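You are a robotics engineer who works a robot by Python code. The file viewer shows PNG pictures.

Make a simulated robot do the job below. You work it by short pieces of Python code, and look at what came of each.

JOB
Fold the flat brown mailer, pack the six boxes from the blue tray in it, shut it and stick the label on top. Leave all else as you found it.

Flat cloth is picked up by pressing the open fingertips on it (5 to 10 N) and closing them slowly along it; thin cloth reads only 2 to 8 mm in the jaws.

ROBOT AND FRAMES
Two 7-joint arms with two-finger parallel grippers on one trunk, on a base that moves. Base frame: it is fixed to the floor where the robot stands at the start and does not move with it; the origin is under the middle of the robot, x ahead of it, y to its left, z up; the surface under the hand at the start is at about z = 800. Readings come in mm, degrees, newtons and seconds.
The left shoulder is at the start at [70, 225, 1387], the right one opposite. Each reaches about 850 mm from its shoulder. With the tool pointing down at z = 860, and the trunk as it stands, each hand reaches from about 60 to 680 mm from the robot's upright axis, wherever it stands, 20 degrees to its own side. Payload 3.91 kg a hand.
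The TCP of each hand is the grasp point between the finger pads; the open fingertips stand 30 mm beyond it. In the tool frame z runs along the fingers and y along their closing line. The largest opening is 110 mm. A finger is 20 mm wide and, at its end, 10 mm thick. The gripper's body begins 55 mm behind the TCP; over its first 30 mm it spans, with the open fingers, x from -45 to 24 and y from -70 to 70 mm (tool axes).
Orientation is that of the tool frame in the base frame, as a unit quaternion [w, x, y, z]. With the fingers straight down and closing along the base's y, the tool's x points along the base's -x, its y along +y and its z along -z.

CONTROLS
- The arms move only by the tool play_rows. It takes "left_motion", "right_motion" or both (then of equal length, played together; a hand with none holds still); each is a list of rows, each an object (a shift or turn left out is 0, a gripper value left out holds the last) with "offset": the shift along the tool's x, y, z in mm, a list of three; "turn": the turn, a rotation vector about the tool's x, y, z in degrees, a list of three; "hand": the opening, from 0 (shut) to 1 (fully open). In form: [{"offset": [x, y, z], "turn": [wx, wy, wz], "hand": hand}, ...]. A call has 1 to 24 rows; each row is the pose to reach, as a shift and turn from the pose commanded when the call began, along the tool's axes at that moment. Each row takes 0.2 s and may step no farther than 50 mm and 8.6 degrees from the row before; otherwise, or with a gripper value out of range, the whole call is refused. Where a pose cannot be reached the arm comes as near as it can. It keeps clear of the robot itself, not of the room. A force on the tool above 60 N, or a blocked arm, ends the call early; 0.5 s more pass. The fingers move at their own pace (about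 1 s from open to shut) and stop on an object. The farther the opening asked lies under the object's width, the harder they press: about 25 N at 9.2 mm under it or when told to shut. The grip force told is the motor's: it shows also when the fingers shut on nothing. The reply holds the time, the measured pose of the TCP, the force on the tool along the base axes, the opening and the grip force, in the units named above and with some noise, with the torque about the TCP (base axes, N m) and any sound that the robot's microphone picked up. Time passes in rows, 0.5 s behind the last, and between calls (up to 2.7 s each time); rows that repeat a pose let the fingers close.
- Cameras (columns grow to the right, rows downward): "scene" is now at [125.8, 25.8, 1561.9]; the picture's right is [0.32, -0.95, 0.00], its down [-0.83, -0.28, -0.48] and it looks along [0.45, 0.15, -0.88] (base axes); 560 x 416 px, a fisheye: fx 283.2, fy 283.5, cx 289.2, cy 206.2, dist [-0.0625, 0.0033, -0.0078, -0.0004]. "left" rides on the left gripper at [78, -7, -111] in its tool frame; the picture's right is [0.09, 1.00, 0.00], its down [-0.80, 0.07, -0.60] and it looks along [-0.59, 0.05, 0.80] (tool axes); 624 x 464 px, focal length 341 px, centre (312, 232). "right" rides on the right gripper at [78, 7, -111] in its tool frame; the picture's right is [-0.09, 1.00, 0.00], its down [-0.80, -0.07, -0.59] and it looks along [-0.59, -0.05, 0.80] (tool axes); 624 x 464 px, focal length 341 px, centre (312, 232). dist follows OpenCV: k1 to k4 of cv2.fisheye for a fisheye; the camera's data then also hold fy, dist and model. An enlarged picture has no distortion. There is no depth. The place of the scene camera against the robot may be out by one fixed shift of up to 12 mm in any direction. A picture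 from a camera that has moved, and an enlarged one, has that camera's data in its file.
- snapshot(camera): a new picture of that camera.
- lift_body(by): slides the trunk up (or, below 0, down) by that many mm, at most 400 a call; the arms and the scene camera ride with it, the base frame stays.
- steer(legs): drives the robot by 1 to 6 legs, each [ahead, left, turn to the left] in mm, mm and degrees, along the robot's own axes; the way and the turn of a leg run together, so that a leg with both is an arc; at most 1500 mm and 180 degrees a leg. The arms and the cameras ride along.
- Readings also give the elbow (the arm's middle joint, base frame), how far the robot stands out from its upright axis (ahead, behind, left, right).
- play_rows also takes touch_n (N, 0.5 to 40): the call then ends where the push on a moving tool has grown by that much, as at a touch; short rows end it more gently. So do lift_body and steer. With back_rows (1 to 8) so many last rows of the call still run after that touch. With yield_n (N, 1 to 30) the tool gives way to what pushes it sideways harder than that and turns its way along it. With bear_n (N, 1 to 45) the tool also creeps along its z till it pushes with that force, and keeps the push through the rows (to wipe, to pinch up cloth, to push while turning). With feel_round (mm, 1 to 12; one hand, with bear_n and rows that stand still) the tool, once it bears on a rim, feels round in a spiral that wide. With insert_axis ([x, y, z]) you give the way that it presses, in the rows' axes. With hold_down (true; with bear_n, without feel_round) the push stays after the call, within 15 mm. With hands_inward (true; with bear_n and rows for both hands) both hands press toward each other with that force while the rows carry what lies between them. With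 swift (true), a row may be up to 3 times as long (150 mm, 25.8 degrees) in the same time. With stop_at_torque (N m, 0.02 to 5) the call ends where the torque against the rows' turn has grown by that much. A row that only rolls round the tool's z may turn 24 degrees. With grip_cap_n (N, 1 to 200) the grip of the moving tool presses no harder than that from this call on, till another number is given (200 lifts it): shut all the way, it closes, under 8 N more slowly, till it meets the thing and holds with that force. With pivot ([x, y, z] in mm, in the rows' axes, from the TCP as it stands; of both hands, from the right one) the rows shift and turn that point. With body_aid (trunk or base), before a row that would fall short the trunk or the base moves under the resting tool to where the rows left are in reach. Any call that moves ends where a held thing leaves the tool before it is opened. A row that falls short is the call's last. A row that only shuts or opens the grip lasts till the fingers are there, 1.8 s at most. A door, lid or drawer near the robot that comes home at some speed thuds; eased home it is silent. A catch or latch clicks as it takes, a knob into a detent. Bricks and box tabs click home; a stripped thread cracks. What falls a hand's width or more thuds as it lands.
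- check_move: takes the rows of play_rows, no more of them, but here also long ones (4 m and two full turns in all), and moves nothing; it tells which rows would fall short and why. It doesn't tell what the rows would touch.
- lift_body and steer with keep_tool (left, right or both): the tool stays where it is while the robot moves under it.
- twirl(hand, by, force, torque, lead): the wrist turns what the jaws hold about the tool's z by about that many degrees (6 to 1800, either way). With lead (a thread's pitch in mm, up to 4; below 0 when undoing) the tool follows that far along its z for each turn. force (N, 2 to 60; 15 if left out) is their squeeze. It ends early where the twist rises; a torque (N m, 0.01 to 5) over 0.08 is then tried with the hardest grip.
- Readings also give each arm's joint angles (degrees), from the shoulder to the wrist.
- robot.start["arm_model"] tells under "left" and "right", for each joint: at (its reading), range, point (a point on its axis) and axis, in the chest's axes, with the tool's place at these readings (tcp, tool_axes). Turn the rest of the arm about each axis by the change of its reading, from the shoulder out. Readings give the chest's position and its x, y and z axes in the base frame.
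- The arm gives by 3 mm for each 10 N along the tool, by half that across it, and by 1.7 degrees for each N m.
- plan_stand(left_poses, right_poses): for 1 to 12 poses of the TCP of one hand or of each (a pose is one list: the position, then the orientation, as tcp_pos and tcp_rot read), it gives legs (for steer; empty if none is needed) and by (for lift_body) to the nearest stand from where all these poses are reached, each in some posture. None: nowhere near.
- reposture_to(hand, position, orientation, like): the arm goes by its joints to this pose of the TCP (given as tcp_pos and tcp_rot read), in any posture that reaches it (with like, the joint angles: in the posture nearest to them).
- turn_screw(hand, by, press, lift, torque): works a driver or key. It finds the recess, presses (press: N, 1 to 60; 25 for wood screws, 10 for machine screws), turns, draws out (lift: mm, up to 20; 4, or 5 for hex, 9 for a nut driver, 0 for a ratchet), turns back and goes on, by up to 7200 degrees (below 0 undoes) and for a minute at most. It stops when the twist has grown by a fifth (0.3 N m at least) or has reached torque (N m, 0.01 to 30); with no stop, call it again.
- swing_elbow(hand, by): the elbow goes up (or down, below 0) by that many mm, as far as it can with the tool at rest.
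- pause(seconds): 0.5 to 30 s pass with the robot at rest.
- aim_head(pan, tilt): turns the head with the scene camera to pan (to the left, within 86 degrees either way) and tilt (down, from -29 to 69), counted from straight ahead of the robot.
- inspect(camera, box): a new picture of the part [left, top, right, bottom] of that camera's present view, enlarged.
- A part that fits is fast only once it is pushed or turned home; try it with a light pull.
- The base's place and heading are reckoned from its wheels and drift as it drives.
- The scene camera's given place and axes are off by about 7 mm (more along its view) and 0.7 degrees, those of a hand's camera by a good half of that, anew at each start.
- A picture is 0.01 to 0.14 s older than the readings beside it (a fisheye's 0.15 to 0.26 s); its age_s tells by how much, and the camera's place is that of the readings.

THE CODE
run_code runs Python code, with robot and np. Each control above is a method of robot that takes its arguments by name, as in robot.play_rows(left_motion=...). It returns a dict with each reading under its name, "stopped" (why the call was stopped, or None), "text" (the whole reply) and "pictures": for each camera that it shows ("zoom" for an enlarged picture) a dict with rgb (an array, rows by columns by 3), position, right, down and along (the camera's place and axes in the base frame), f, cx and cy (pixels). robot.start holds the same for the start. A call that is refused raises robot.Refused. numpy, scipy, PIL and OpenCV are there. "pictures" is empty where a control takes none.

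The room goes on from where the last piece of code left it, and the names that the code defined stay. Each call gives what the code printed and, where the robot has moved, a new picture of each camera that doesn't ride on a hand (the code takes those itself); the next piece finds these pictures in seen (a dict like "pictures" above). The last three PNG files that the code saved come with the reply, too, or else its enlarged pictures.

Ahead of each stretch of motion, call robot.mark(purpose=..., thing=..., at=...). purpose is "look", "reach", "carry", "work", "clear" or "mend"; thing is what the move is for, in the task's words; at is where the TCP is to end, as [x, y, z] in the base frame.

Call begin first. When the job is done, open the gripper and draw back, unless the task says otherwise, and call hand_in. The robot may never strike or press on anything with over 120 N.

Request:
begin()

```text
The code runs in /workdir/runs/start0.
clock: 0.0
left_tcp_pos: [451.3, 433.4, 931.8]
left_tcp_rot: [-0.002, 0.0, 1.0, 0.0]
left_contact_force: [-0.3, 0.1, 0.2]
left_torque: [0.01, 0.03, -0.02]
left_gripper_width: 110.1
left_grip_force: 0.0
left_joint angles: [8.7, 4.4, 29.3, 88.1, -3.3, -97.7, -26.3]
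left_elbow: [134.5, 259.3, 1091.7]
right_tcp_pos: [438.3, -72.8, 932.5]
right_tcp_rot: [-0.001, 0.0, 1.0, 0.0]
right_contact_force: [-0.4, 0.2, 0.5]
right_torque: [-0.02, 0.03, -0.01]
right_gripper_width: 110.0
right_grip_force: 0.0
right_joint angles: [2.7, -1.2, -22.3, 95.8, -0.6, -98.5, 23.0]
right_elbow: [105.2, -212.0, 1086.2]
trunk travel left (down, up): [-882.0, 58.0]
robot x, y, heading: [-1.7, -3.2, 0.2]
stands out: [500.0, 265.0, 503.0, 283.0]
chest position: [4.5, 1.9, 1387.1]
chest axes: [[1.0, 0.0, -0.0031], [0.0, 1.0, -0.0011], [0.0031, 0.0011, 1.0]]
head pan, tilt: [18.7, 61.2]
at 0 s; pictures: scene
```

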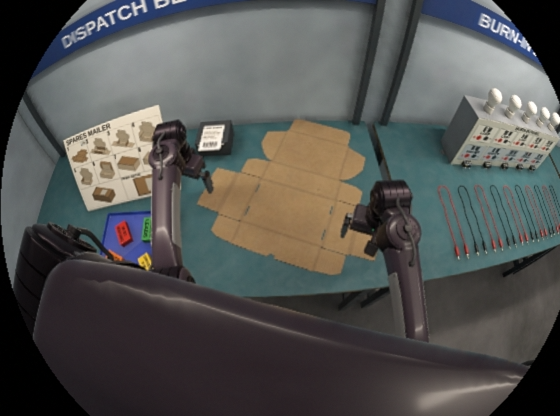

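```python
print(robot.start.keys())
print(robot.start['text'] if 'text' in robot.start else '')
print(robot.start['arm_model'])
for k,v in robot.start['pictures'].items():
    print(k,{a:b for a,b in v.items() if a!='rgb'})
from PIL import Image
def save(p,name):
    Image.fromarray(np.asarray(p['rgb']).astype(np.uint8)).save(name)
r=robot.inspect(camera='scene',box=[55,95,185,220]); save(r['pictures']['zoom'],'poster.png'); P0=r['pictures']['zoom']
print(r['text'])
r=robot.inspect(camera='scene',box=[185,105,395,290]); save(r['pictures']['zoom'],'blank.png'); B0=r['pictures']['zoom']
print(r['text'])
r=robot.inspect(camera='scene',box=[85,195,185,280]); save(r['pictures']['zoom'],'tray.png'); T0=r['pictures']['zoom']
print(r['text'])
```

```text
dict_keys(['stopped', 'text', 'clock', 'left_tcp_pos', 'left_tcp_rot', 'left_contact_force', 'left_torque', 'left_gripper_width', 'left_grip_force', 'left_joint angles', 'left_elbow', 'right_tcp_pos', 'right_tcp_rot', 'right_contact_force', 'right_torque', 'right_gripper_width', 'right_grip_force', 'right_joint angles', 'right_elbow', 'trunk travel left (down, up)', 'robot x, y, heading', 'stands out', 'chest position', 'chest axes', 'head pan, tilt', 'pictures', 'arm_model'])
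clock: 0.0
left_tcp_pos: [451.3, 433.4, 931.8]
left_tcp_rot: [-0.002, 0.0, 1.0, 0.0]
left_contact_force: [-0.3, 0.1, 0.2]
left_torque: [0.01, 0.03, -0.02]
left_gripper_width: 110.1
left_grip_force: 0.0
left_joint angles: [8.7, 4.4, 29.3, 88.1, -3.3, -97.7, -26.3]
left_elbow: [134.5, 259.3, 1091.7]
right_tcp_pos: [438.3, -72.8, 932.5]
right_tcp_rot: [-0.001, 0.0, 1.0, 0.0]
right_contact_force: [-0.4, 0.2, 0.5]
right_torque: [-0.02, 0.03, -0.01]
right_gripper_width: 110.0
right_grip_force: 0.0
right_joint angles: [2.7, -1.2, -22.3, 95.8, -0.6, -98.5, 23.0]
right_elbow: [105.2, -212.0, 1086.2]
trunk travel left (down, up): [-882.0, 58.0]
robot x, y, heading: [-1.7, -3.2, 0.2]
stands out: [500.0, 265.0, 503.0, 283.0]
chest position: [4.5, 1.9, 1387.1]
chest axes: [[1.0, 0.0, -0.0031], [0.0, 1.0, -0.0011], [0.0031, 0.0011, 1.0]]
head pan, tilt: [18.7, 61.2]
{'left': {'at': [8.7, 4.36, 29.32, 88.06, -3.31, -97.67, -26.33], 'range': [[-66.0, 170.0], [-23.0, 147.0], [-147.0, 147.0], [2.0, 144.0], [-84.0, 84.0], [-115.0, 115.0], [-172.0, 172.0]], 'point': [[65.7, 153.5, 0.6], [65.7, 223.5, 0.6], [79.6, 230.4, -88.0], [129.0, 256.4, -291.4], [376.7, 397.3, -271.8], [443.3, 430.3, -261.4], [443.5, 430.4, -316.4]], 'axis': [[0.0, -1.0, -0.0011], [0.988, -0.0002, 0.1543], [-0.1538, -0.0771, 0.9851], [0.4941, -0.8694, 0.0091], [-0.1247, -0.0605, 0.9903], [0.4436, -0.8962, 0.0011], [-0.0051, -0.0013, 1.0]], 'slides': [False, False, False, False, False, False, False], 'tcp': [444.2, 430.6, -451.4], 'tool_axes': [[-1.0, 0.0, -0.0051], [0.0, 1.0, 0.0013], [0.0051, 0.0013, -1.0]]}, 'right': {'at': [2.65, -1.15, -22.31, 95.77, -0.63, -98.55, 22.96], 'range': [[-66.0, 170.0], [-23.0, 147.0], [-147.0, 147.0], [2.0, 144.0], [-84.0, 84.0], [-115.0, 115.0], [-172.0, 172.0]], 'point': [[65.7, -156.5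, 0.2], [65.7, -226.5, 0.1], [70.2, -224.6, -89.7], [99.0, -212.6, -298.3], [362.3, -104.4, -274.3], [430.6, -75.5, -262.8], [430.8, -75.4, -317.7]], 'axis': [[0.0, -1.0, -0.0011], [-0.9988, 0.0001, -0.0493], [0.0493, 0.0212, -0.9986], [0.3801, -0.9249, -0.0009], [0.1419, 0.0593, -0.9881], [0.3901, -0.9208, 0.0008], [0.0051, 0.0013, -1.0]], 'slides': [False, False, False, False, False, False, False], 'tcp': [431.5, -75.2, -452.7], 'tool_axes': [[-1.0, -0.0001, -0.0051], [-0.0001, 1.0, 0.0013], [0.0051, 0.0013, -1.0]]}}
scene {'position': array([ 125.8,   25.8, 1561.9]), 'right': array([ 3.209e-01, -9.471e-01,  1.000e-04]), 'down': array([-0.8316, -0.2818, -0.4786]), 'along': array([ 0.4533,  0.1535, -0.8781]), 'f': 283.2, 'cx': 289.2, 'cy': 206.2, 'fy': 283.5, 'dist': array([-0.0625,  0.0033, -0.0078, -0.0004]), 'model': 'fisheye', 'age_s': 0.181}
right {'position': array([ 358.4,  -66.3, 1044. ]), 'right': array([8.790e-02, 9.961e-01, 4.000e-04]), 'down': array([ 0.8015, -0.0711,  0.5937]), 'along': array([ 0.5915, -0.0519, -0.8047]), 'f': 340.7, 'cx': 312.0, 'cy': 232.0, 'age_s': 0.105}
left {'position': array([ 372.4,  424.8, 1043.2]), 'right': array([-0.0866,  0.9962, -0.0024]), 'down': array([0.802 , 0.0711, 0.5931]), 'along': array([ 0.591 ,  0.0494, -0.8051]), 'f': 340.7, 'cx': 312.0, 'cy': 232.0, 'age_s': 0.122}
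2.08 times; it has an f, cx and cy of its own
2.38 times; it has an f, cx and cy of its own
3.42 times; it has an f, cx and cy of its own
at 0 s; pictures: poster.png, blank.png, tray.png
```

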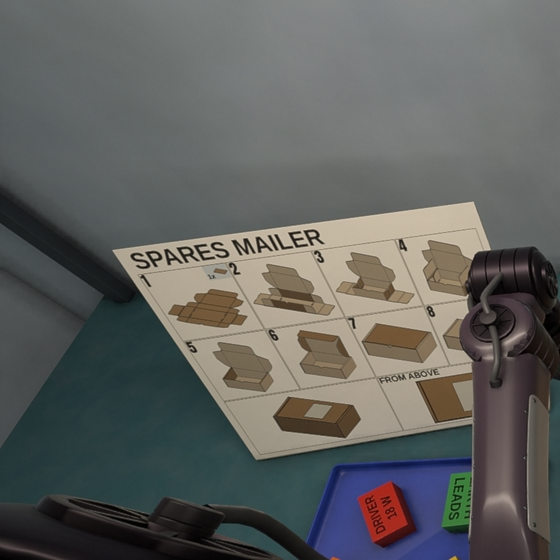

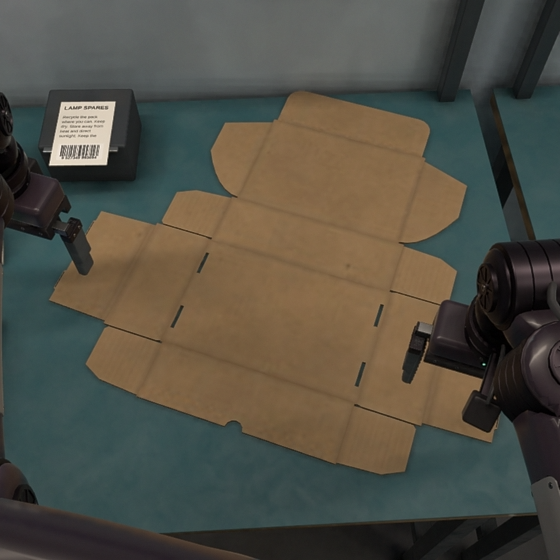

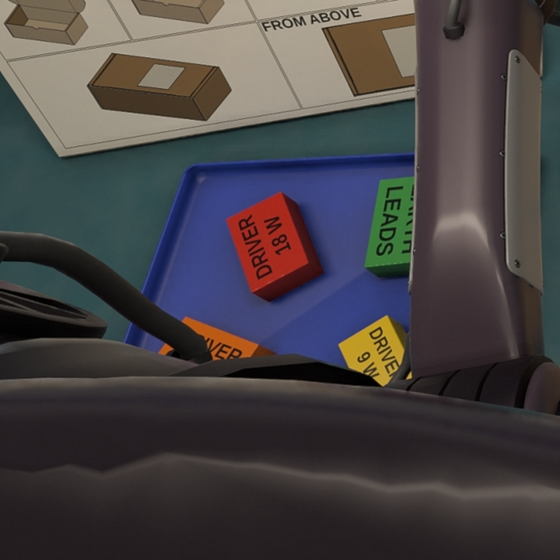

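```python
r=robot.inspect(camera='scene',box=[68,125,120,175]); save(r['pictures']['zoom'],'p1.png'); print(r['text'])
r=robot.inspect(camera='scene',box=[108,112,160,162]); save(r['pictures']['zoom'],'p2.png'); print(r['text'])
r=robot.inspect(camera='scene',box=[88,155,155,210]); save(r['pictures']['zoom'],'p3.png'); print(r['text'])
```

```text
4.72 times; it has an f, cx and cy of its own
6.22 times; it has an f, cx and cy of its own
4.93 times; it has an f, cx and cy of its own
at 0 s; pictures: p1.png, p2.png, p3.png
```

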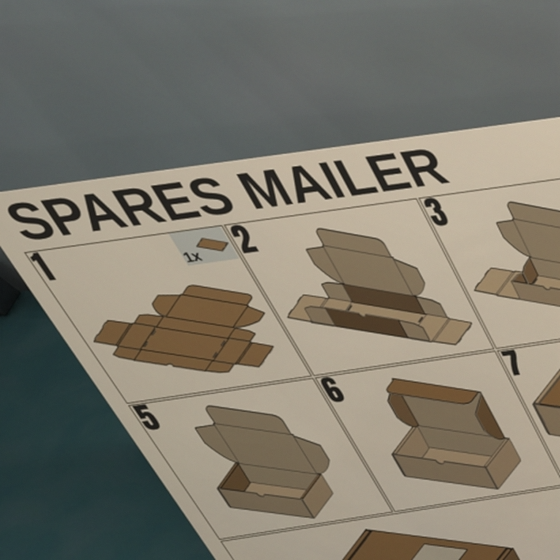

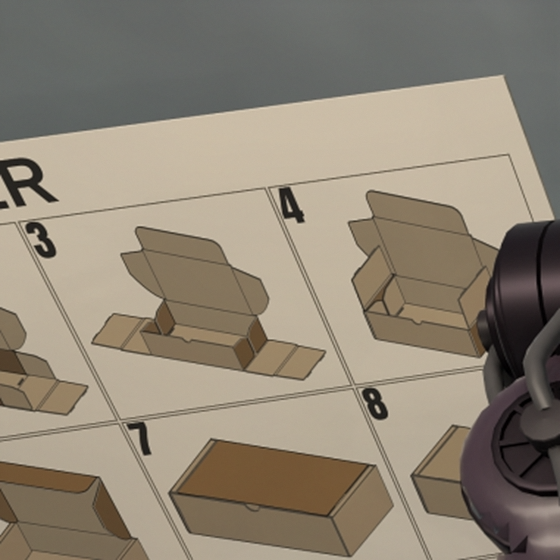

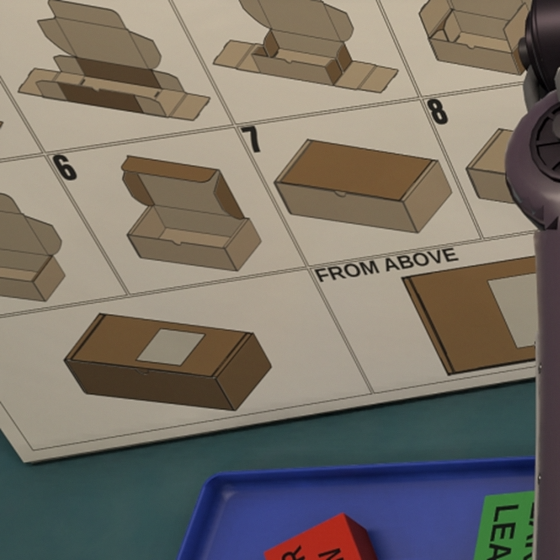

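```python
L0=robot.snapshot(camera='left')['pictures']['left']; save(L0,'l.png')
R0=robot.snapshot(camera='right')['pictures']['right']; save(R0,'r.png')
```

```text
at 0 s; pictures: l.png, r.png
```

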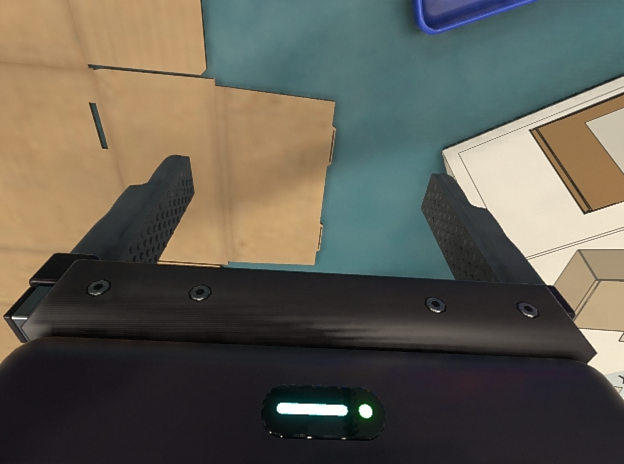

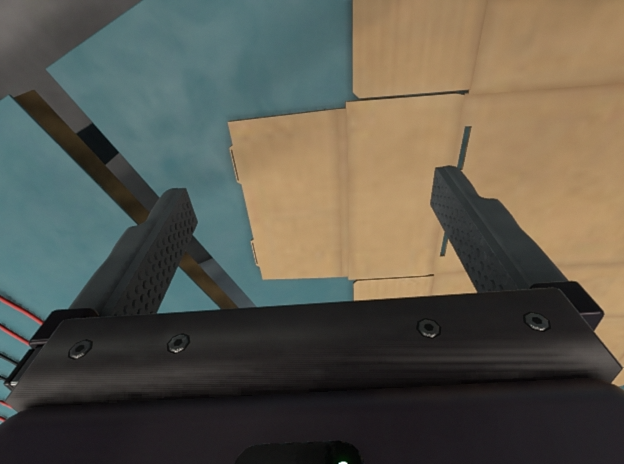

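```python
import cv2
from scipy.spatial.transform import Rotation as Rot
def proj(p,X):
    X=np.asarray(X,float); d=X-np.asarray(p['position'])
    x=d@np.asarray(p['right']); y=d@np.asarray(p['down']); z=d@np.asarray(p['along'])
    if p.get('model')=='fisheye':
        r=np.hypot(x,y); th=np.arctan2(r,z); k=p['dist']
        td=th*(1+k[0]*th**2+k[1]*th**4+k[2]*th**6+k[3]*th**8)
        s=td/np.maximum(r,1e-9)
        return np.stack([p['f']*x*s+p['cx'],p['fy']*y*s+p['cy']],-1)
    z=np.where(z>1e-3,z,1e-3)
    return np.stack([p['f']*x/z+p['cx'],p.get('fy',p['f'])*y/z+p['cy']],-1)
def ray(p,uv):
    u,v=uv
    if p.get('model')=='fisheye':
        a=(u-p['cx'])/p['f']; b=(v-p['cy'])/p['fy']; td=np.hypot(a,b); k=p['dist']; th=td
        for i in range(30):
            th=td/(1+k[0]*th**2+k[1]*th**4+k[2]*th**6+k[3]*th**8)
        s=np.sin(th)/max(td,1e-9); l=np.array([a*s,b*s,np.cos(th)])
    else:
        l=np.array([(u-p['cx'])/p['f'],(v-p['cy'])/p.get('fy',p['f']),1.])
    d=l[0]*np.asarray(p['right'])+l[1]*np.asarray(p['down'])+l[2]*np.asarray(p['along'])
    return d/np.linalg.norm(d)
def hit(p,uv,z=800):
    d=ray(p,uv); o=np.asarray(p['position']); return o+d*(z-o[2])/d[2]
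def tri(obs):
    A=np.zeros((3,3)); b=np.zeros(3)
    for p,uv in obs:
        d=ray(p,uv); M=np.eye(3)-np.outer(d,d); A+=M; b+=M@np.asarray(p['position'])
    X=np.linalg.solve(A,b)
    return X,[np.round(proj(p,X)-np.array(uv),1) for p,uv in obs]
def ortho(p,x0,x1,y0,y1,z=800,s=1.5,grid=50):
    # picture: up=+x, left=+y
    H=int((x1-x0)*s); W=int((y1-y0)*s)
    jj,ii=np.meshgrid(np.arange(W),np.arange(H))
    X=np.stack([x1-ii/s,y1-jj/s,np.full(ii.shape,z,float)],-1)
    uv=proj(p,X).astype(np.float32)
    im=cv2.remap(np.asarray(p['rgb']).astype(np.uint8),uv[...,0],uv[...,1],cv2.INTER_CUBIC)
    im=np.ascontiguousarray(im)
    if grid:
        for x in np.arange(np.ceil(x0/grid)*grid,x1,grid):
            i=int(round((x1-x)*s)); cv2.line(im,(0,i),(10,i),(255,255,0),1); cv2.putText(im,str(int(x)),(12,i+4),0,0.4,(255,255,0),1)
            for y in np.arange(np.ceil(y0/grid)*grid,y1,grid):
                cv2.drawMarker(im,(int(round((y1-y)*s)),i),(255,255,0),cv2.MARKER_CROSS,5,1)
        for y in np.arange(np.ceil(y0/grid)*grid,y1,grid):
            j=int(round((y1-y)*s)); cv2.putText(im,str(int(y)),(j-12,12),0,0.4,(255,255,0),1)
    return im
def sv(im,name): Image.fromarray(im).save(name)
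print({a:b for a,b in B0.items() if a!='rgb'})
sv(ortho(B0,200,800,-150,550,s=1.5),'o1.png')
sv(ortho(L0,250,600,200,600,s=2),'o2.png')
sv(ortho(R0,250,600,-200,200,s=2),'o3.png')
```

```text
{'position': array([ 125.8,   25.8, 1561.9]), 'right': array([ 3.209e-01, -9.471e-01,  1.000e-04]), 'down': array([-0.8316, -0.2818, -0.4786]), 'along': array([ 0.4533,  0.1535, -0.8781]), 'f': 673.3, 'cx': 277.5, 'cy': 305.1, 'age_s': 0.181}
at 0 s; pictures: o1.png, o2.png, o3.png
```

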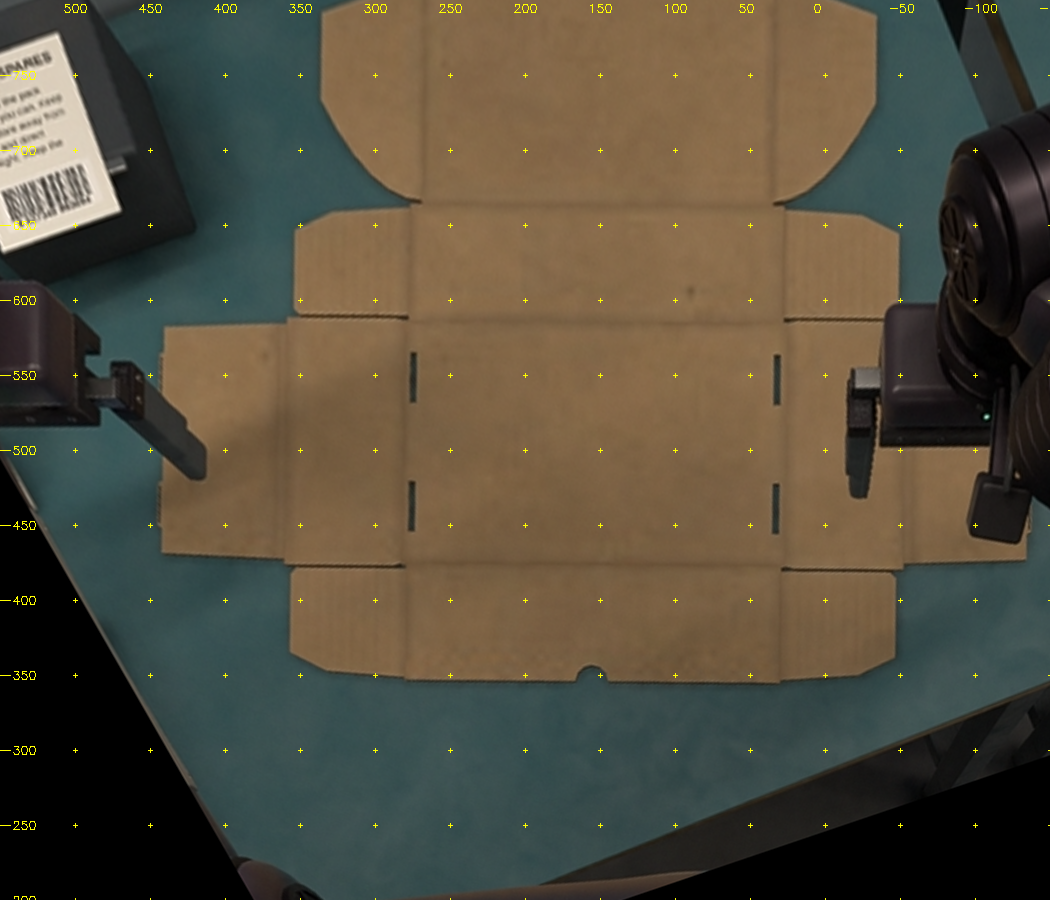

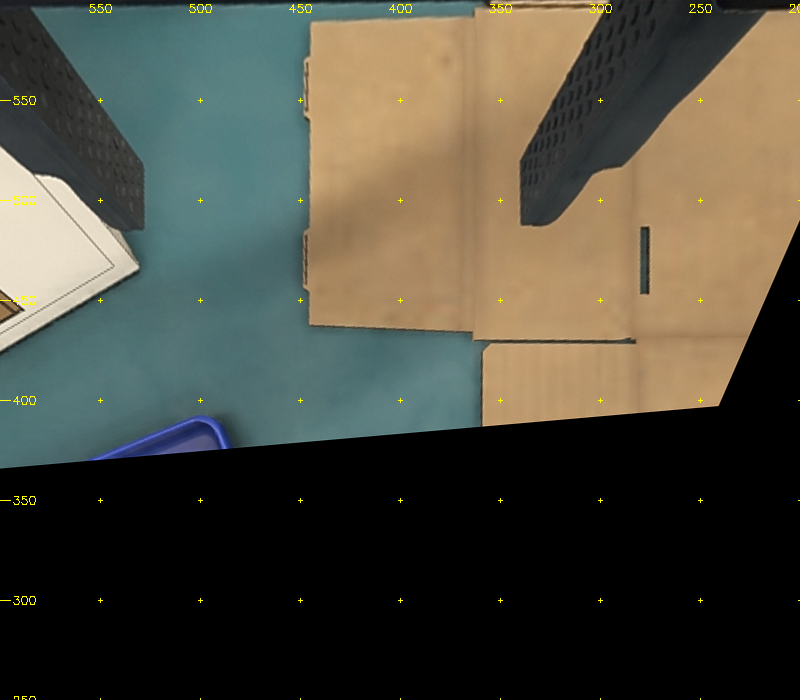

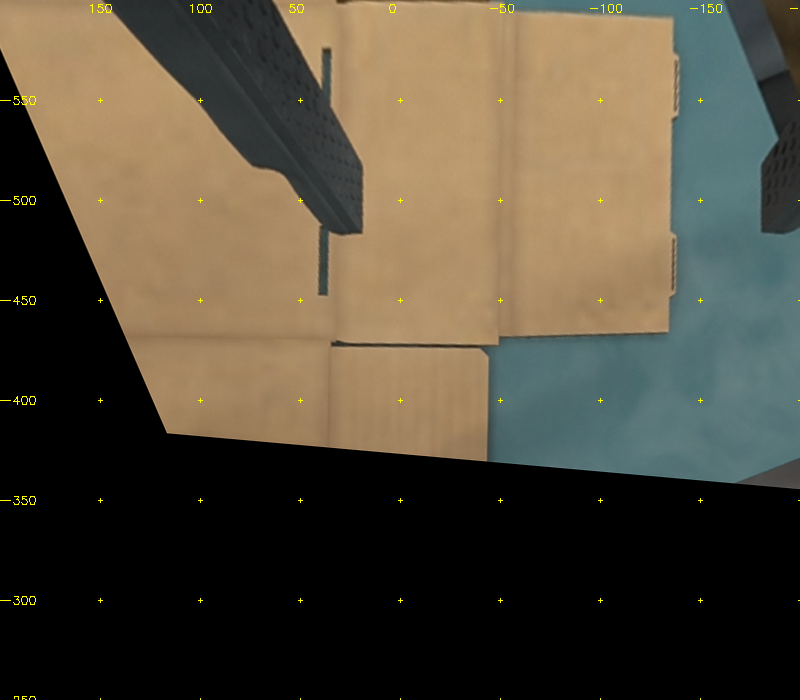

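```python
sv(ortho(B0,550,950,-150,550,s=1.5),'o1.png')
r=robot.inspect(camera='scene',box=[188,113,242,165]); save(r['pictures']['zoom'],'lab.png'); LB0=r['pictures']['zoom']; print(r['text'])
S0=robot.start['pictures']['scene']
sv(ortho(S0,0,1100,-500,1200,s=0.65,grid=100),'o2.png')
```

```text
7.38 times; it has an f, cx and cy of its own
at 0 s; pictures: o1.png, lab.png, o2.png
```

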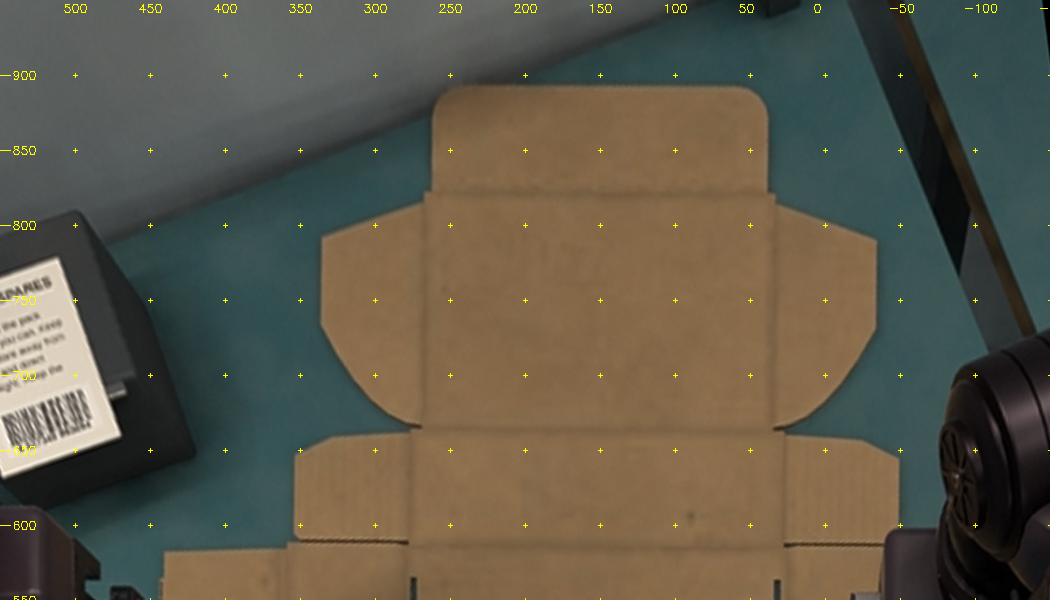

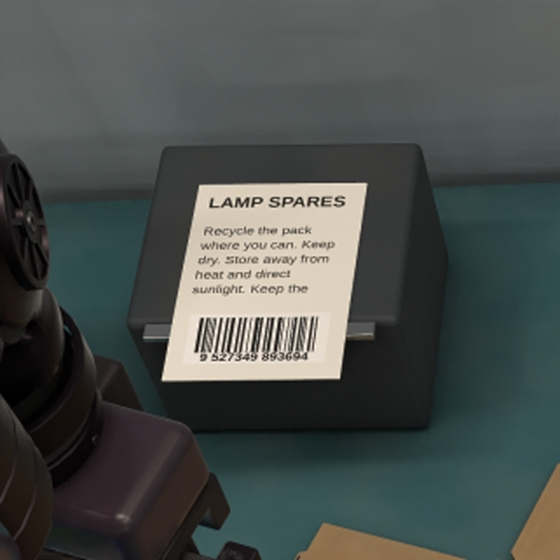

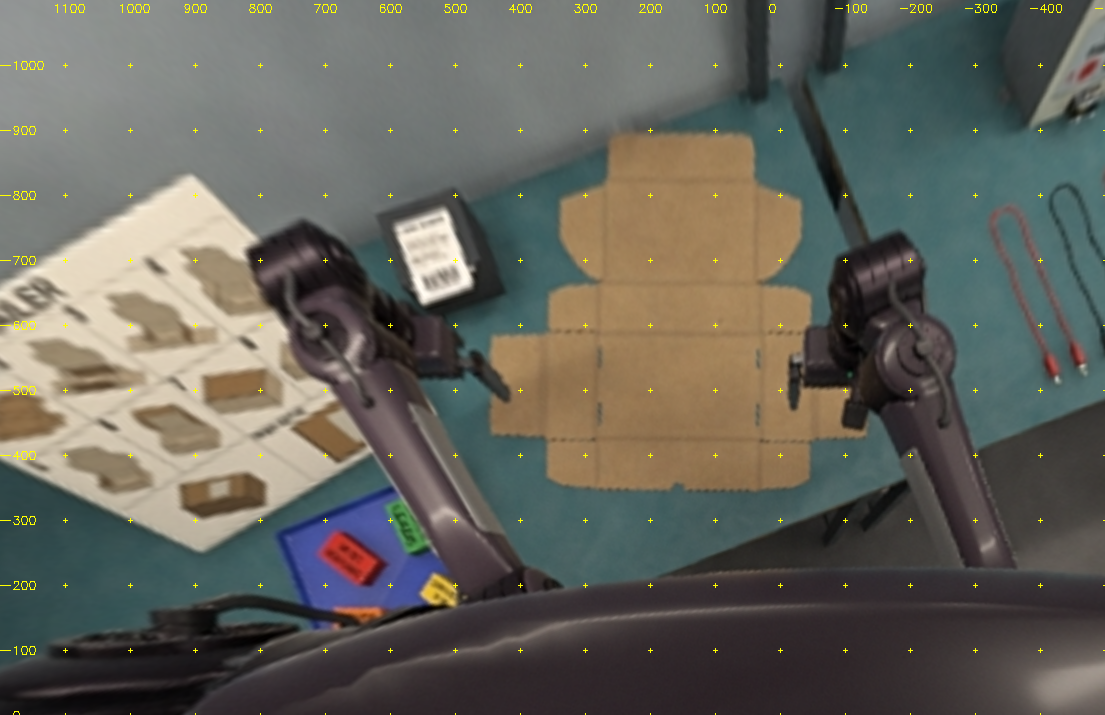

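```python
r=robot.inspect(camera='left',box=[270,80,370,180]); save(r['pictures']['zoom'],'a.png'); LZ1=r['pictures']['zoom']; print(r['text'])
r=robot.inspect(camera='left',box=[70,20,240,160]); save(r['pictures']['zoom'],'b.png'); LZ2=r['pictures']['zoom'];print(r['text'])
r=robot.inspect(camera='right',box=[215,70,375,200]); save(r['pictures']['zoom'],'c.png'); RZ1=r['pictures']['zoom'];print(r['text'])
```

```text
4.64 times; it has an f, cx and cy of its own
3.31 times; it has an f, cx and cy of its own
3.57 times; it has an f, cx and cy of its own
at 0 s; pictures: a.png, b.png, c.png
```

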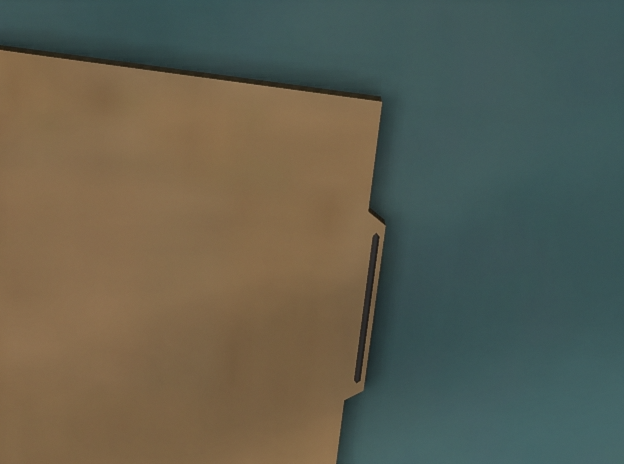

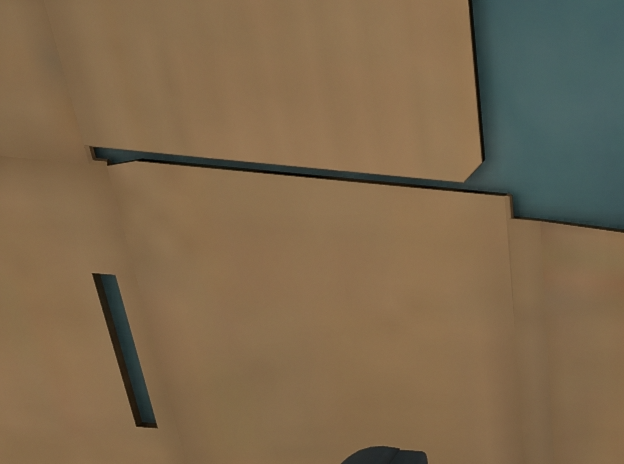

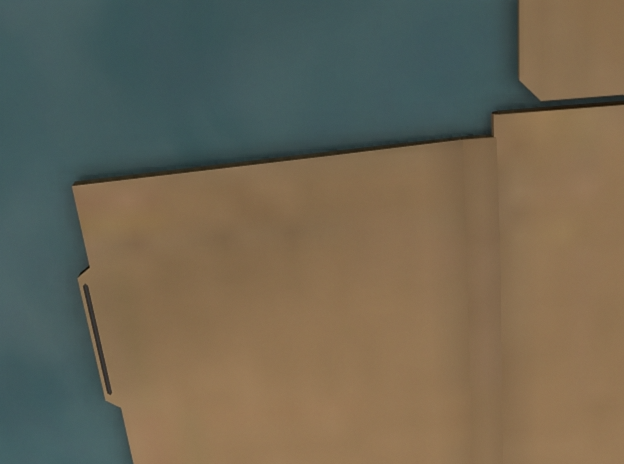

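```python
r=robot.inspect(camera='scene',box=[205,205,285,275]); save(r['pictures']['zoom'],'a.png'); SZ1=r['pictures']['zoom']; print(r['text'])
r=robot.inspect(camera='scene',box=[285,215,365,285]); save(r['pictures']['zoom'],'b.png'); SZ2=r['pictures']['zoom'];print(r['text'])
r=robot.inspect(camera='scene',box=[255,110,375,200]); save(r['pictures']['zoom'],'c.png'); SZ3=r['pictures']['zoom'];print(r['text'])
```

```text
6.57 times; it has an f, cx and cy of its own
6.59 times; it has an f, cx and cy of its own
4.32 times; it has an f, cx and cy of its own
at 0 s; pictures: a.png, b.png, c.png
```

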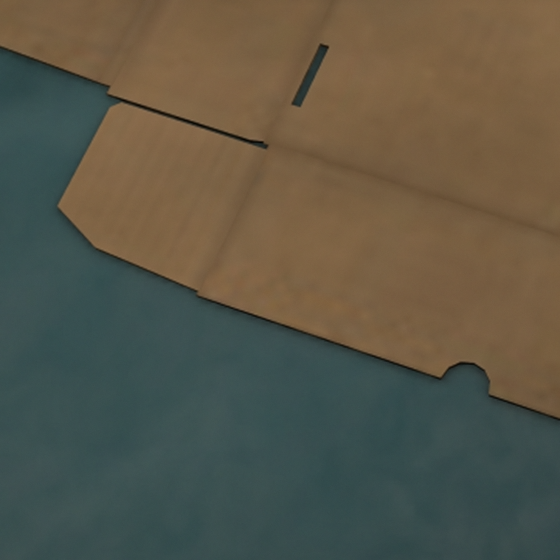

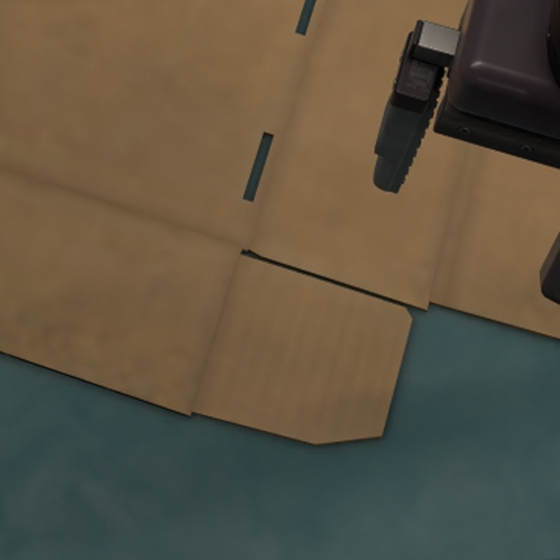

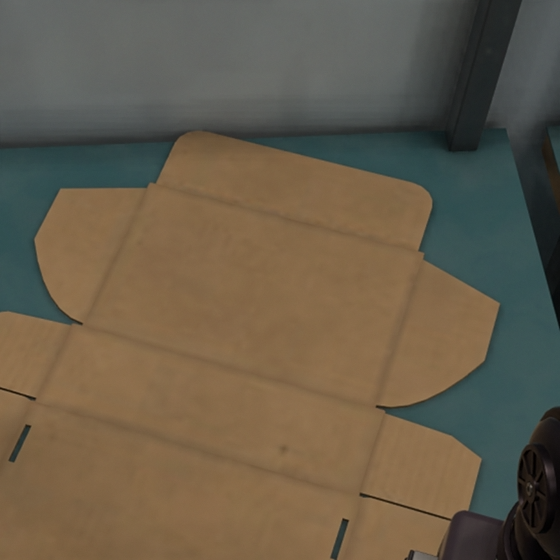

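```python
r=robot.inspect(camera='scene',box=[190,160,260,230]); save(r['pictures']['zoom'],'a.png'); SZ4=r['pictures']['zoom']; print(r['text'])
r=robot.inspect(camera='scene',box=[330,215,390,275]); save(r['pictures']['zoom'],'b.png'); SZ5=r['pictures']['zoom'];print(r['text'])
r=robot.inspect(camera='right',box=[340,60,500,190]); save(r['pictures']['zoom'],'c.png'); RZ2=r['pictures']['zoom'];print(r['text'])
np.set_printoptions(precision=1,suppress=True)
for n,o in dict(slot1=[(LZ2,(93,273)),(SZ1,(300,106))],slot2=[(LZ2,(116,275)),(SZ1,(291,104))],slot3=[(LZ2,(157,428)),(SZ1,(320,44))],
  ow=[(LZ2,(510,195)),(SZ1,(107,93))],ear1=[(LZ2,(464,182)),(SZ1,(119,103))],ear2=[(LZ2,(484,161)),(SZ1,(109,107))],
  Row=[(RZ1,(493,114)),(SZ2,(428,309))],Rear1=[(RZ1,(540,100)),(SZ2,(406,308))],Rear2=[(RZ1,(519,81)),(SZ2,(412,318))]).items():
    print(n,*tri(o))
```

```text
7.35 times; it has an f, cx and cy of its own
7.38 times; it has an f, cx and cy of its own
3.57 times; it has an f, cx and cy of its own
slot1 [451.1 274.8 796.5] [array([  0., -16.]), array([ 2.8, -6.4])]
slot2 [451.1 279.3 796. ] [array([  0.1, -16.8]), array([ 2.9, -6.7])]
slot3 [484.8 279.  796.6] [array([ -0.8, -16.8]), array([ 2.3, -7.5])]
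ow [429.4 363.1 792.8] [array([  2.5, -13.4]), array([ 3.1, -4.8])]
ear1 [426.5 354.7 794.8] [array([  3. , -17.6]), array([ 3.9, -6.2])]
ear2 [423.  358.7 793.5] [array([  2.8, -14.7]), array([ 3.4, -5.1])]
Row [424.  -51.  801.3] [array([-11.1, -18.4]), array([-2.3, -9.4])]
Rear1 [421.7 -42.  801.8] [array([-11.1, -20.8]), array([ -2. , -10.2])]
Rear2 [419.3 -45.7 797.7] [array([-11.6, -18.5]), array([-2.6, -9.4])]
at 0 s; pictures: a.png, b.png, c.png
```

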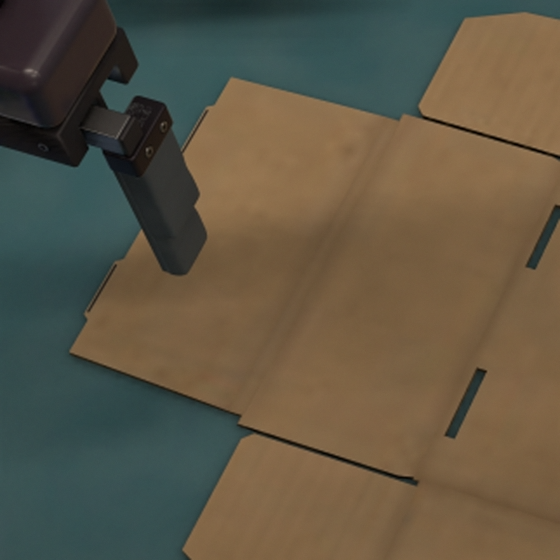

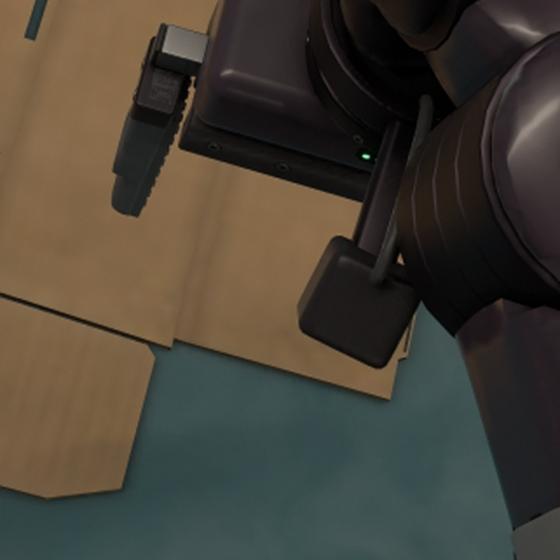

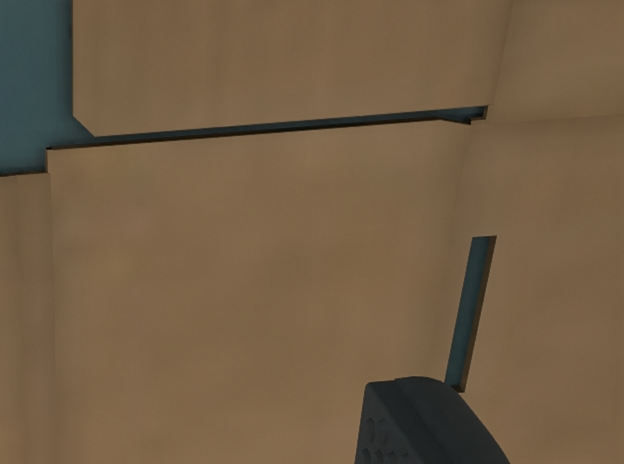

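```python
obs=dict(Lslot1=[(LZ2,(93,273)),(SZ4,(455,438))],Lslot2=[(LZ2,(116,275)),(SZ4,(445,435))],Lslot3=[(LZ2,(157,428)),(SZ4,(477,368))],
  Low=[(LZ2,(510,195)),(SZ4,(238,423))],Liw=[(LZ1,(381,101)),(SZ4,(69,351))],Ltab=[(LZ1,(385,226)),(SZ4,(84,313))],Ltab2=[(LZ1,(364,390)),(SZ4,(114,262))],
  Liwfar=[(L0,(315,264.5)),(SZ4,(232,77))],
  Rslot1=[(RZ2,(496,236)),(SZ2,(243,199))],Rslot2=[(RZ2,(473,237)),(SZ2,(252,201))],Rslot3=[(RZ2,(464,392)),(SZ2,(263,132))],
  Row=[(RZ2,(47,149)),(SZ5,(172,347))],Riw=[(RZ1,(73,185)),(SZ5,(390,399))],Rtab=[(RZ1,(78,278)),(SZ5,(407,358))],Rear=[(RZ2,(94,136)),(SZ5,(149,345))])
for n,o in obs.items():
    print(n,*tri(o), hit(*o[0],z=802.5),hit(*o[1],z=802.5))
```

```text
Lslot1 [451.4 274.3 795.7] [array([  0. , -16.2]), array([ 3.1, -7.2])] [452.5 277.5 802.5] [445.  272.  802.5]
Lslot2 [451.5 278.9 795.4] [array([  0.1, -16.2]), array([ 3.2, -7.2])] [452.5 282.1 802.5] [444.9 276.4 802.5]
Lslot3 [485.  278.7 796.1] [array([ -0.8, -16.7]), array([ 2.6, -8.4])] [486.1 281.7 802.5] [477.9 276.1 802.5]
Low [429.5 363.  792.5] [array([  2.5, -13.5]), array([ 3.5, -5.4])] [429.7 364.8 802.5] [422.8 358.9 802.5]
Liw [438.5 447.3 789.3] [array([  5.8, -15.7]), array([ 3.6, -4.5])] [437.4 445.6 802.5] [430.8 440.5 802.5]
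Ltab [457.5 450.2 789.8] [array([  4.4, -17. ]), array([ 3.2, -5.4])] [455.9 448.6 802.5] [449.2 443.2 802.5]
Ltab2 [484.6 449.5 791.9] [array([  1.8, -20.6]), array([ 2.5, -7.5])] [483.5 448.6 802.5] [475.9 442.9 802.5]
Liwfar [588.4 444.5 795.6] [array([-1.4, -3.6]), array([-1.9, -8. ])] [586.8 445.7 802.5] [580.5 438.  802.5]
Rslot1 [443.3  34.9 812.5] [array([ -0.9, -24.6]), array([  2.3, -10.2])] [452.1  40.3 802.5] [442.6  34.7 802.5]
Rslot2 [443.8  31.  811.5] [array([ -1.1, -23. ]), array([ 2.1, -9.6])] [451.9  35.8 802.5] [443.   30.7 802.5]
Rslot3 [474.8  34.1 815.4] [array([  3.2, -21.4]), array([ 4.1, -8.9])] [486.5  39.9 802.5] [476.1  34.8 802.5]
Row [424.4 -50.8 799.8] [array([-10.8, -17.9]), array([ -2.5, -10.2])] [427.2 -49.  802.5] [419.7 -52.3 802.5]
Riw [ 451.2 -147.9  742.2] [array([ 4.9, -5.4]), array([ 4.1, -1.8])] [ 433.7 -132.8  802.5] [ 426.  -133.7  802.5]
Rtab [ 468.8 -149.3  752.2] [array([  2.9, -14.9]), array([ 5.3, -7.6])] [ 452.9 -136.3  802.5] [ 443.8 -137.   802.5]
Rear [421.5 -42.  803.1] [array([-10.9, -20.3]), array([ -2.2, -11.2])] [425.5 -40.  802.5] [417.7 -43.9 802.5]
at 0 s; pictures: none, as the robot has not moved
```

```python
r=robot.inspect(camera='right',box=[130,170,230,260]); save(r['pictures']['zoom'],'a.png'); print(r['text']); FZ1=r['pictures']['zoom']
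r=robot.inspect(camera='right',box=[415,150,515,240]); save(r['pictures']['zoom'],'b.png'); print(r['text']); FZ2=r['pictures']['zoom']
r=robot.inspect(camera='scene',box=[270,240,470,370]); save(r['pictures']['zoom'],'c.png'); print(r['text']); UZ=r['pictures']['zoom']
```

```text
5.16 times; it has an f, cx and cy of its own
5.16 times; it has an f, cx and cy of its own
1.91 times; it has an f, cx and cy of its own
at 0 s; pictures: a.png, b.png, c.png
```

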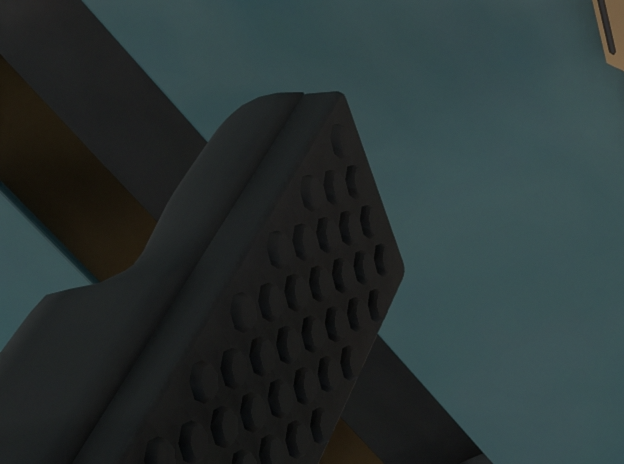

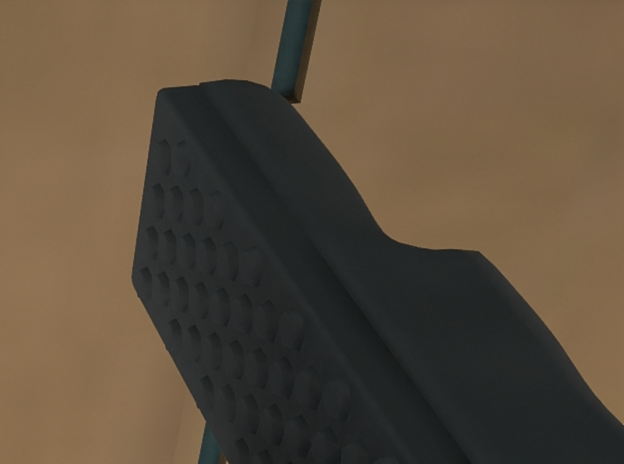

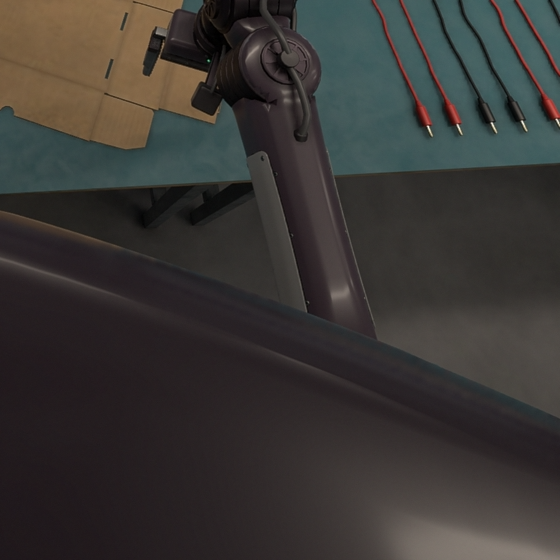

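```python
print(robot.start['left_tcp_pos'],robot.start['left_tcp_rot'])
print('feet',hit(UZ,(150,222),0),hit(UZ,(197,218),0),'edge',hit(UZ,(5,193)),hit(UZ,(240,183)),hit(UZ,(550,167)))
# sharp mosaic from many zooms
def mosaic(cam,x0,x1,y0,y1,z,s,tile=150,ref=None,grid=50):
    ref=ref or robot.snapshot(camera=cam)['pictures'][cam]
    H=int((x1-x0)*s); W=int((y1-y0)*s); out=np.zeros((H,W,3),np.uint8)
    jj,ii=np.meshgrid(np.arange(W),np.arange(H))
    X=np.stack([x1-ii/s,y1-jj/s,np.full(ii.shape,z,float)],-1)
    n=int(tile*s); h,w=ref['rgb'].shape[:2]
    for i in range(0,H,n):
        for j in range(0,W,n):
            XX=X[i:i+n,j:j+n]; uv=proj(ref,XX).reshape(-1,2)
            lo=np.maximum(uv.min(0)-3,0); hi=np.minimum(uv.max(0)+3,[w,h])
            if (hi-lo).min()<8: continue
            p=robot.inspect(camera=cam,box=[int(lo[0]),int(lo[1]),int(hi[0]),int(hi[1])])['pictures']['zoom']
            uv=proj(p,XX).astype(np.float32)
            out[i:i+n,j:j+n]=cv2.remap(np.asarray(p['rgb']).astype(np.uint8),uv[...,0],uv[...,1],cv2.INTER_LINEAR)
    im=out
    if grid:
        for x in np.arange(np.ceil(x0/grid)*grid,x1,grid):
            i=int(round((x1-x)*s)); cv2.putText(im,str(int(x)),(2,i+4),0,0.4,(255,255,0),1)
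            for y in np.arange(np.ceil(y0/grid)*grid,y1,grid):
                cv2.drawMarker(im,(int(round((y1-y)*s)),i),(255,255,0),cv2.MARKER_CROSS,5,1)
        for y in np.arange(np.ceil(y0/grid)*grid,y1,grid):
            j=int(round((y1-y)*s)); cv2.putText(im,str(int(y)),(j-12,12),0,0.4,(255,255,0),1)
    return im
M1=mosaic('scene',330,630,150,460,802.5,3,tile=160); sv(M1,'a.png')
M2=mosaic('scene',570,910,150,380,802.5,3,tile=170); sv(M2,'b.png')
M3=mosaic('scene',330,910,-150,160,802.5,2,tile=200); sv(M3,'c.png')
```

```text
[451.3, 433.4, 931.8] [-0.002, 0.0, 1.0, 0.0]
feet [ 414.5 -184.3    0. ] [ 465.6 -303.1    0. ] edge [239.7 118.  800. ] [ 355.2 -181.7  800. ] [ 514.8 -585.4  800. ]
at 0 s; pictures: a.png, b.png, c.png
```

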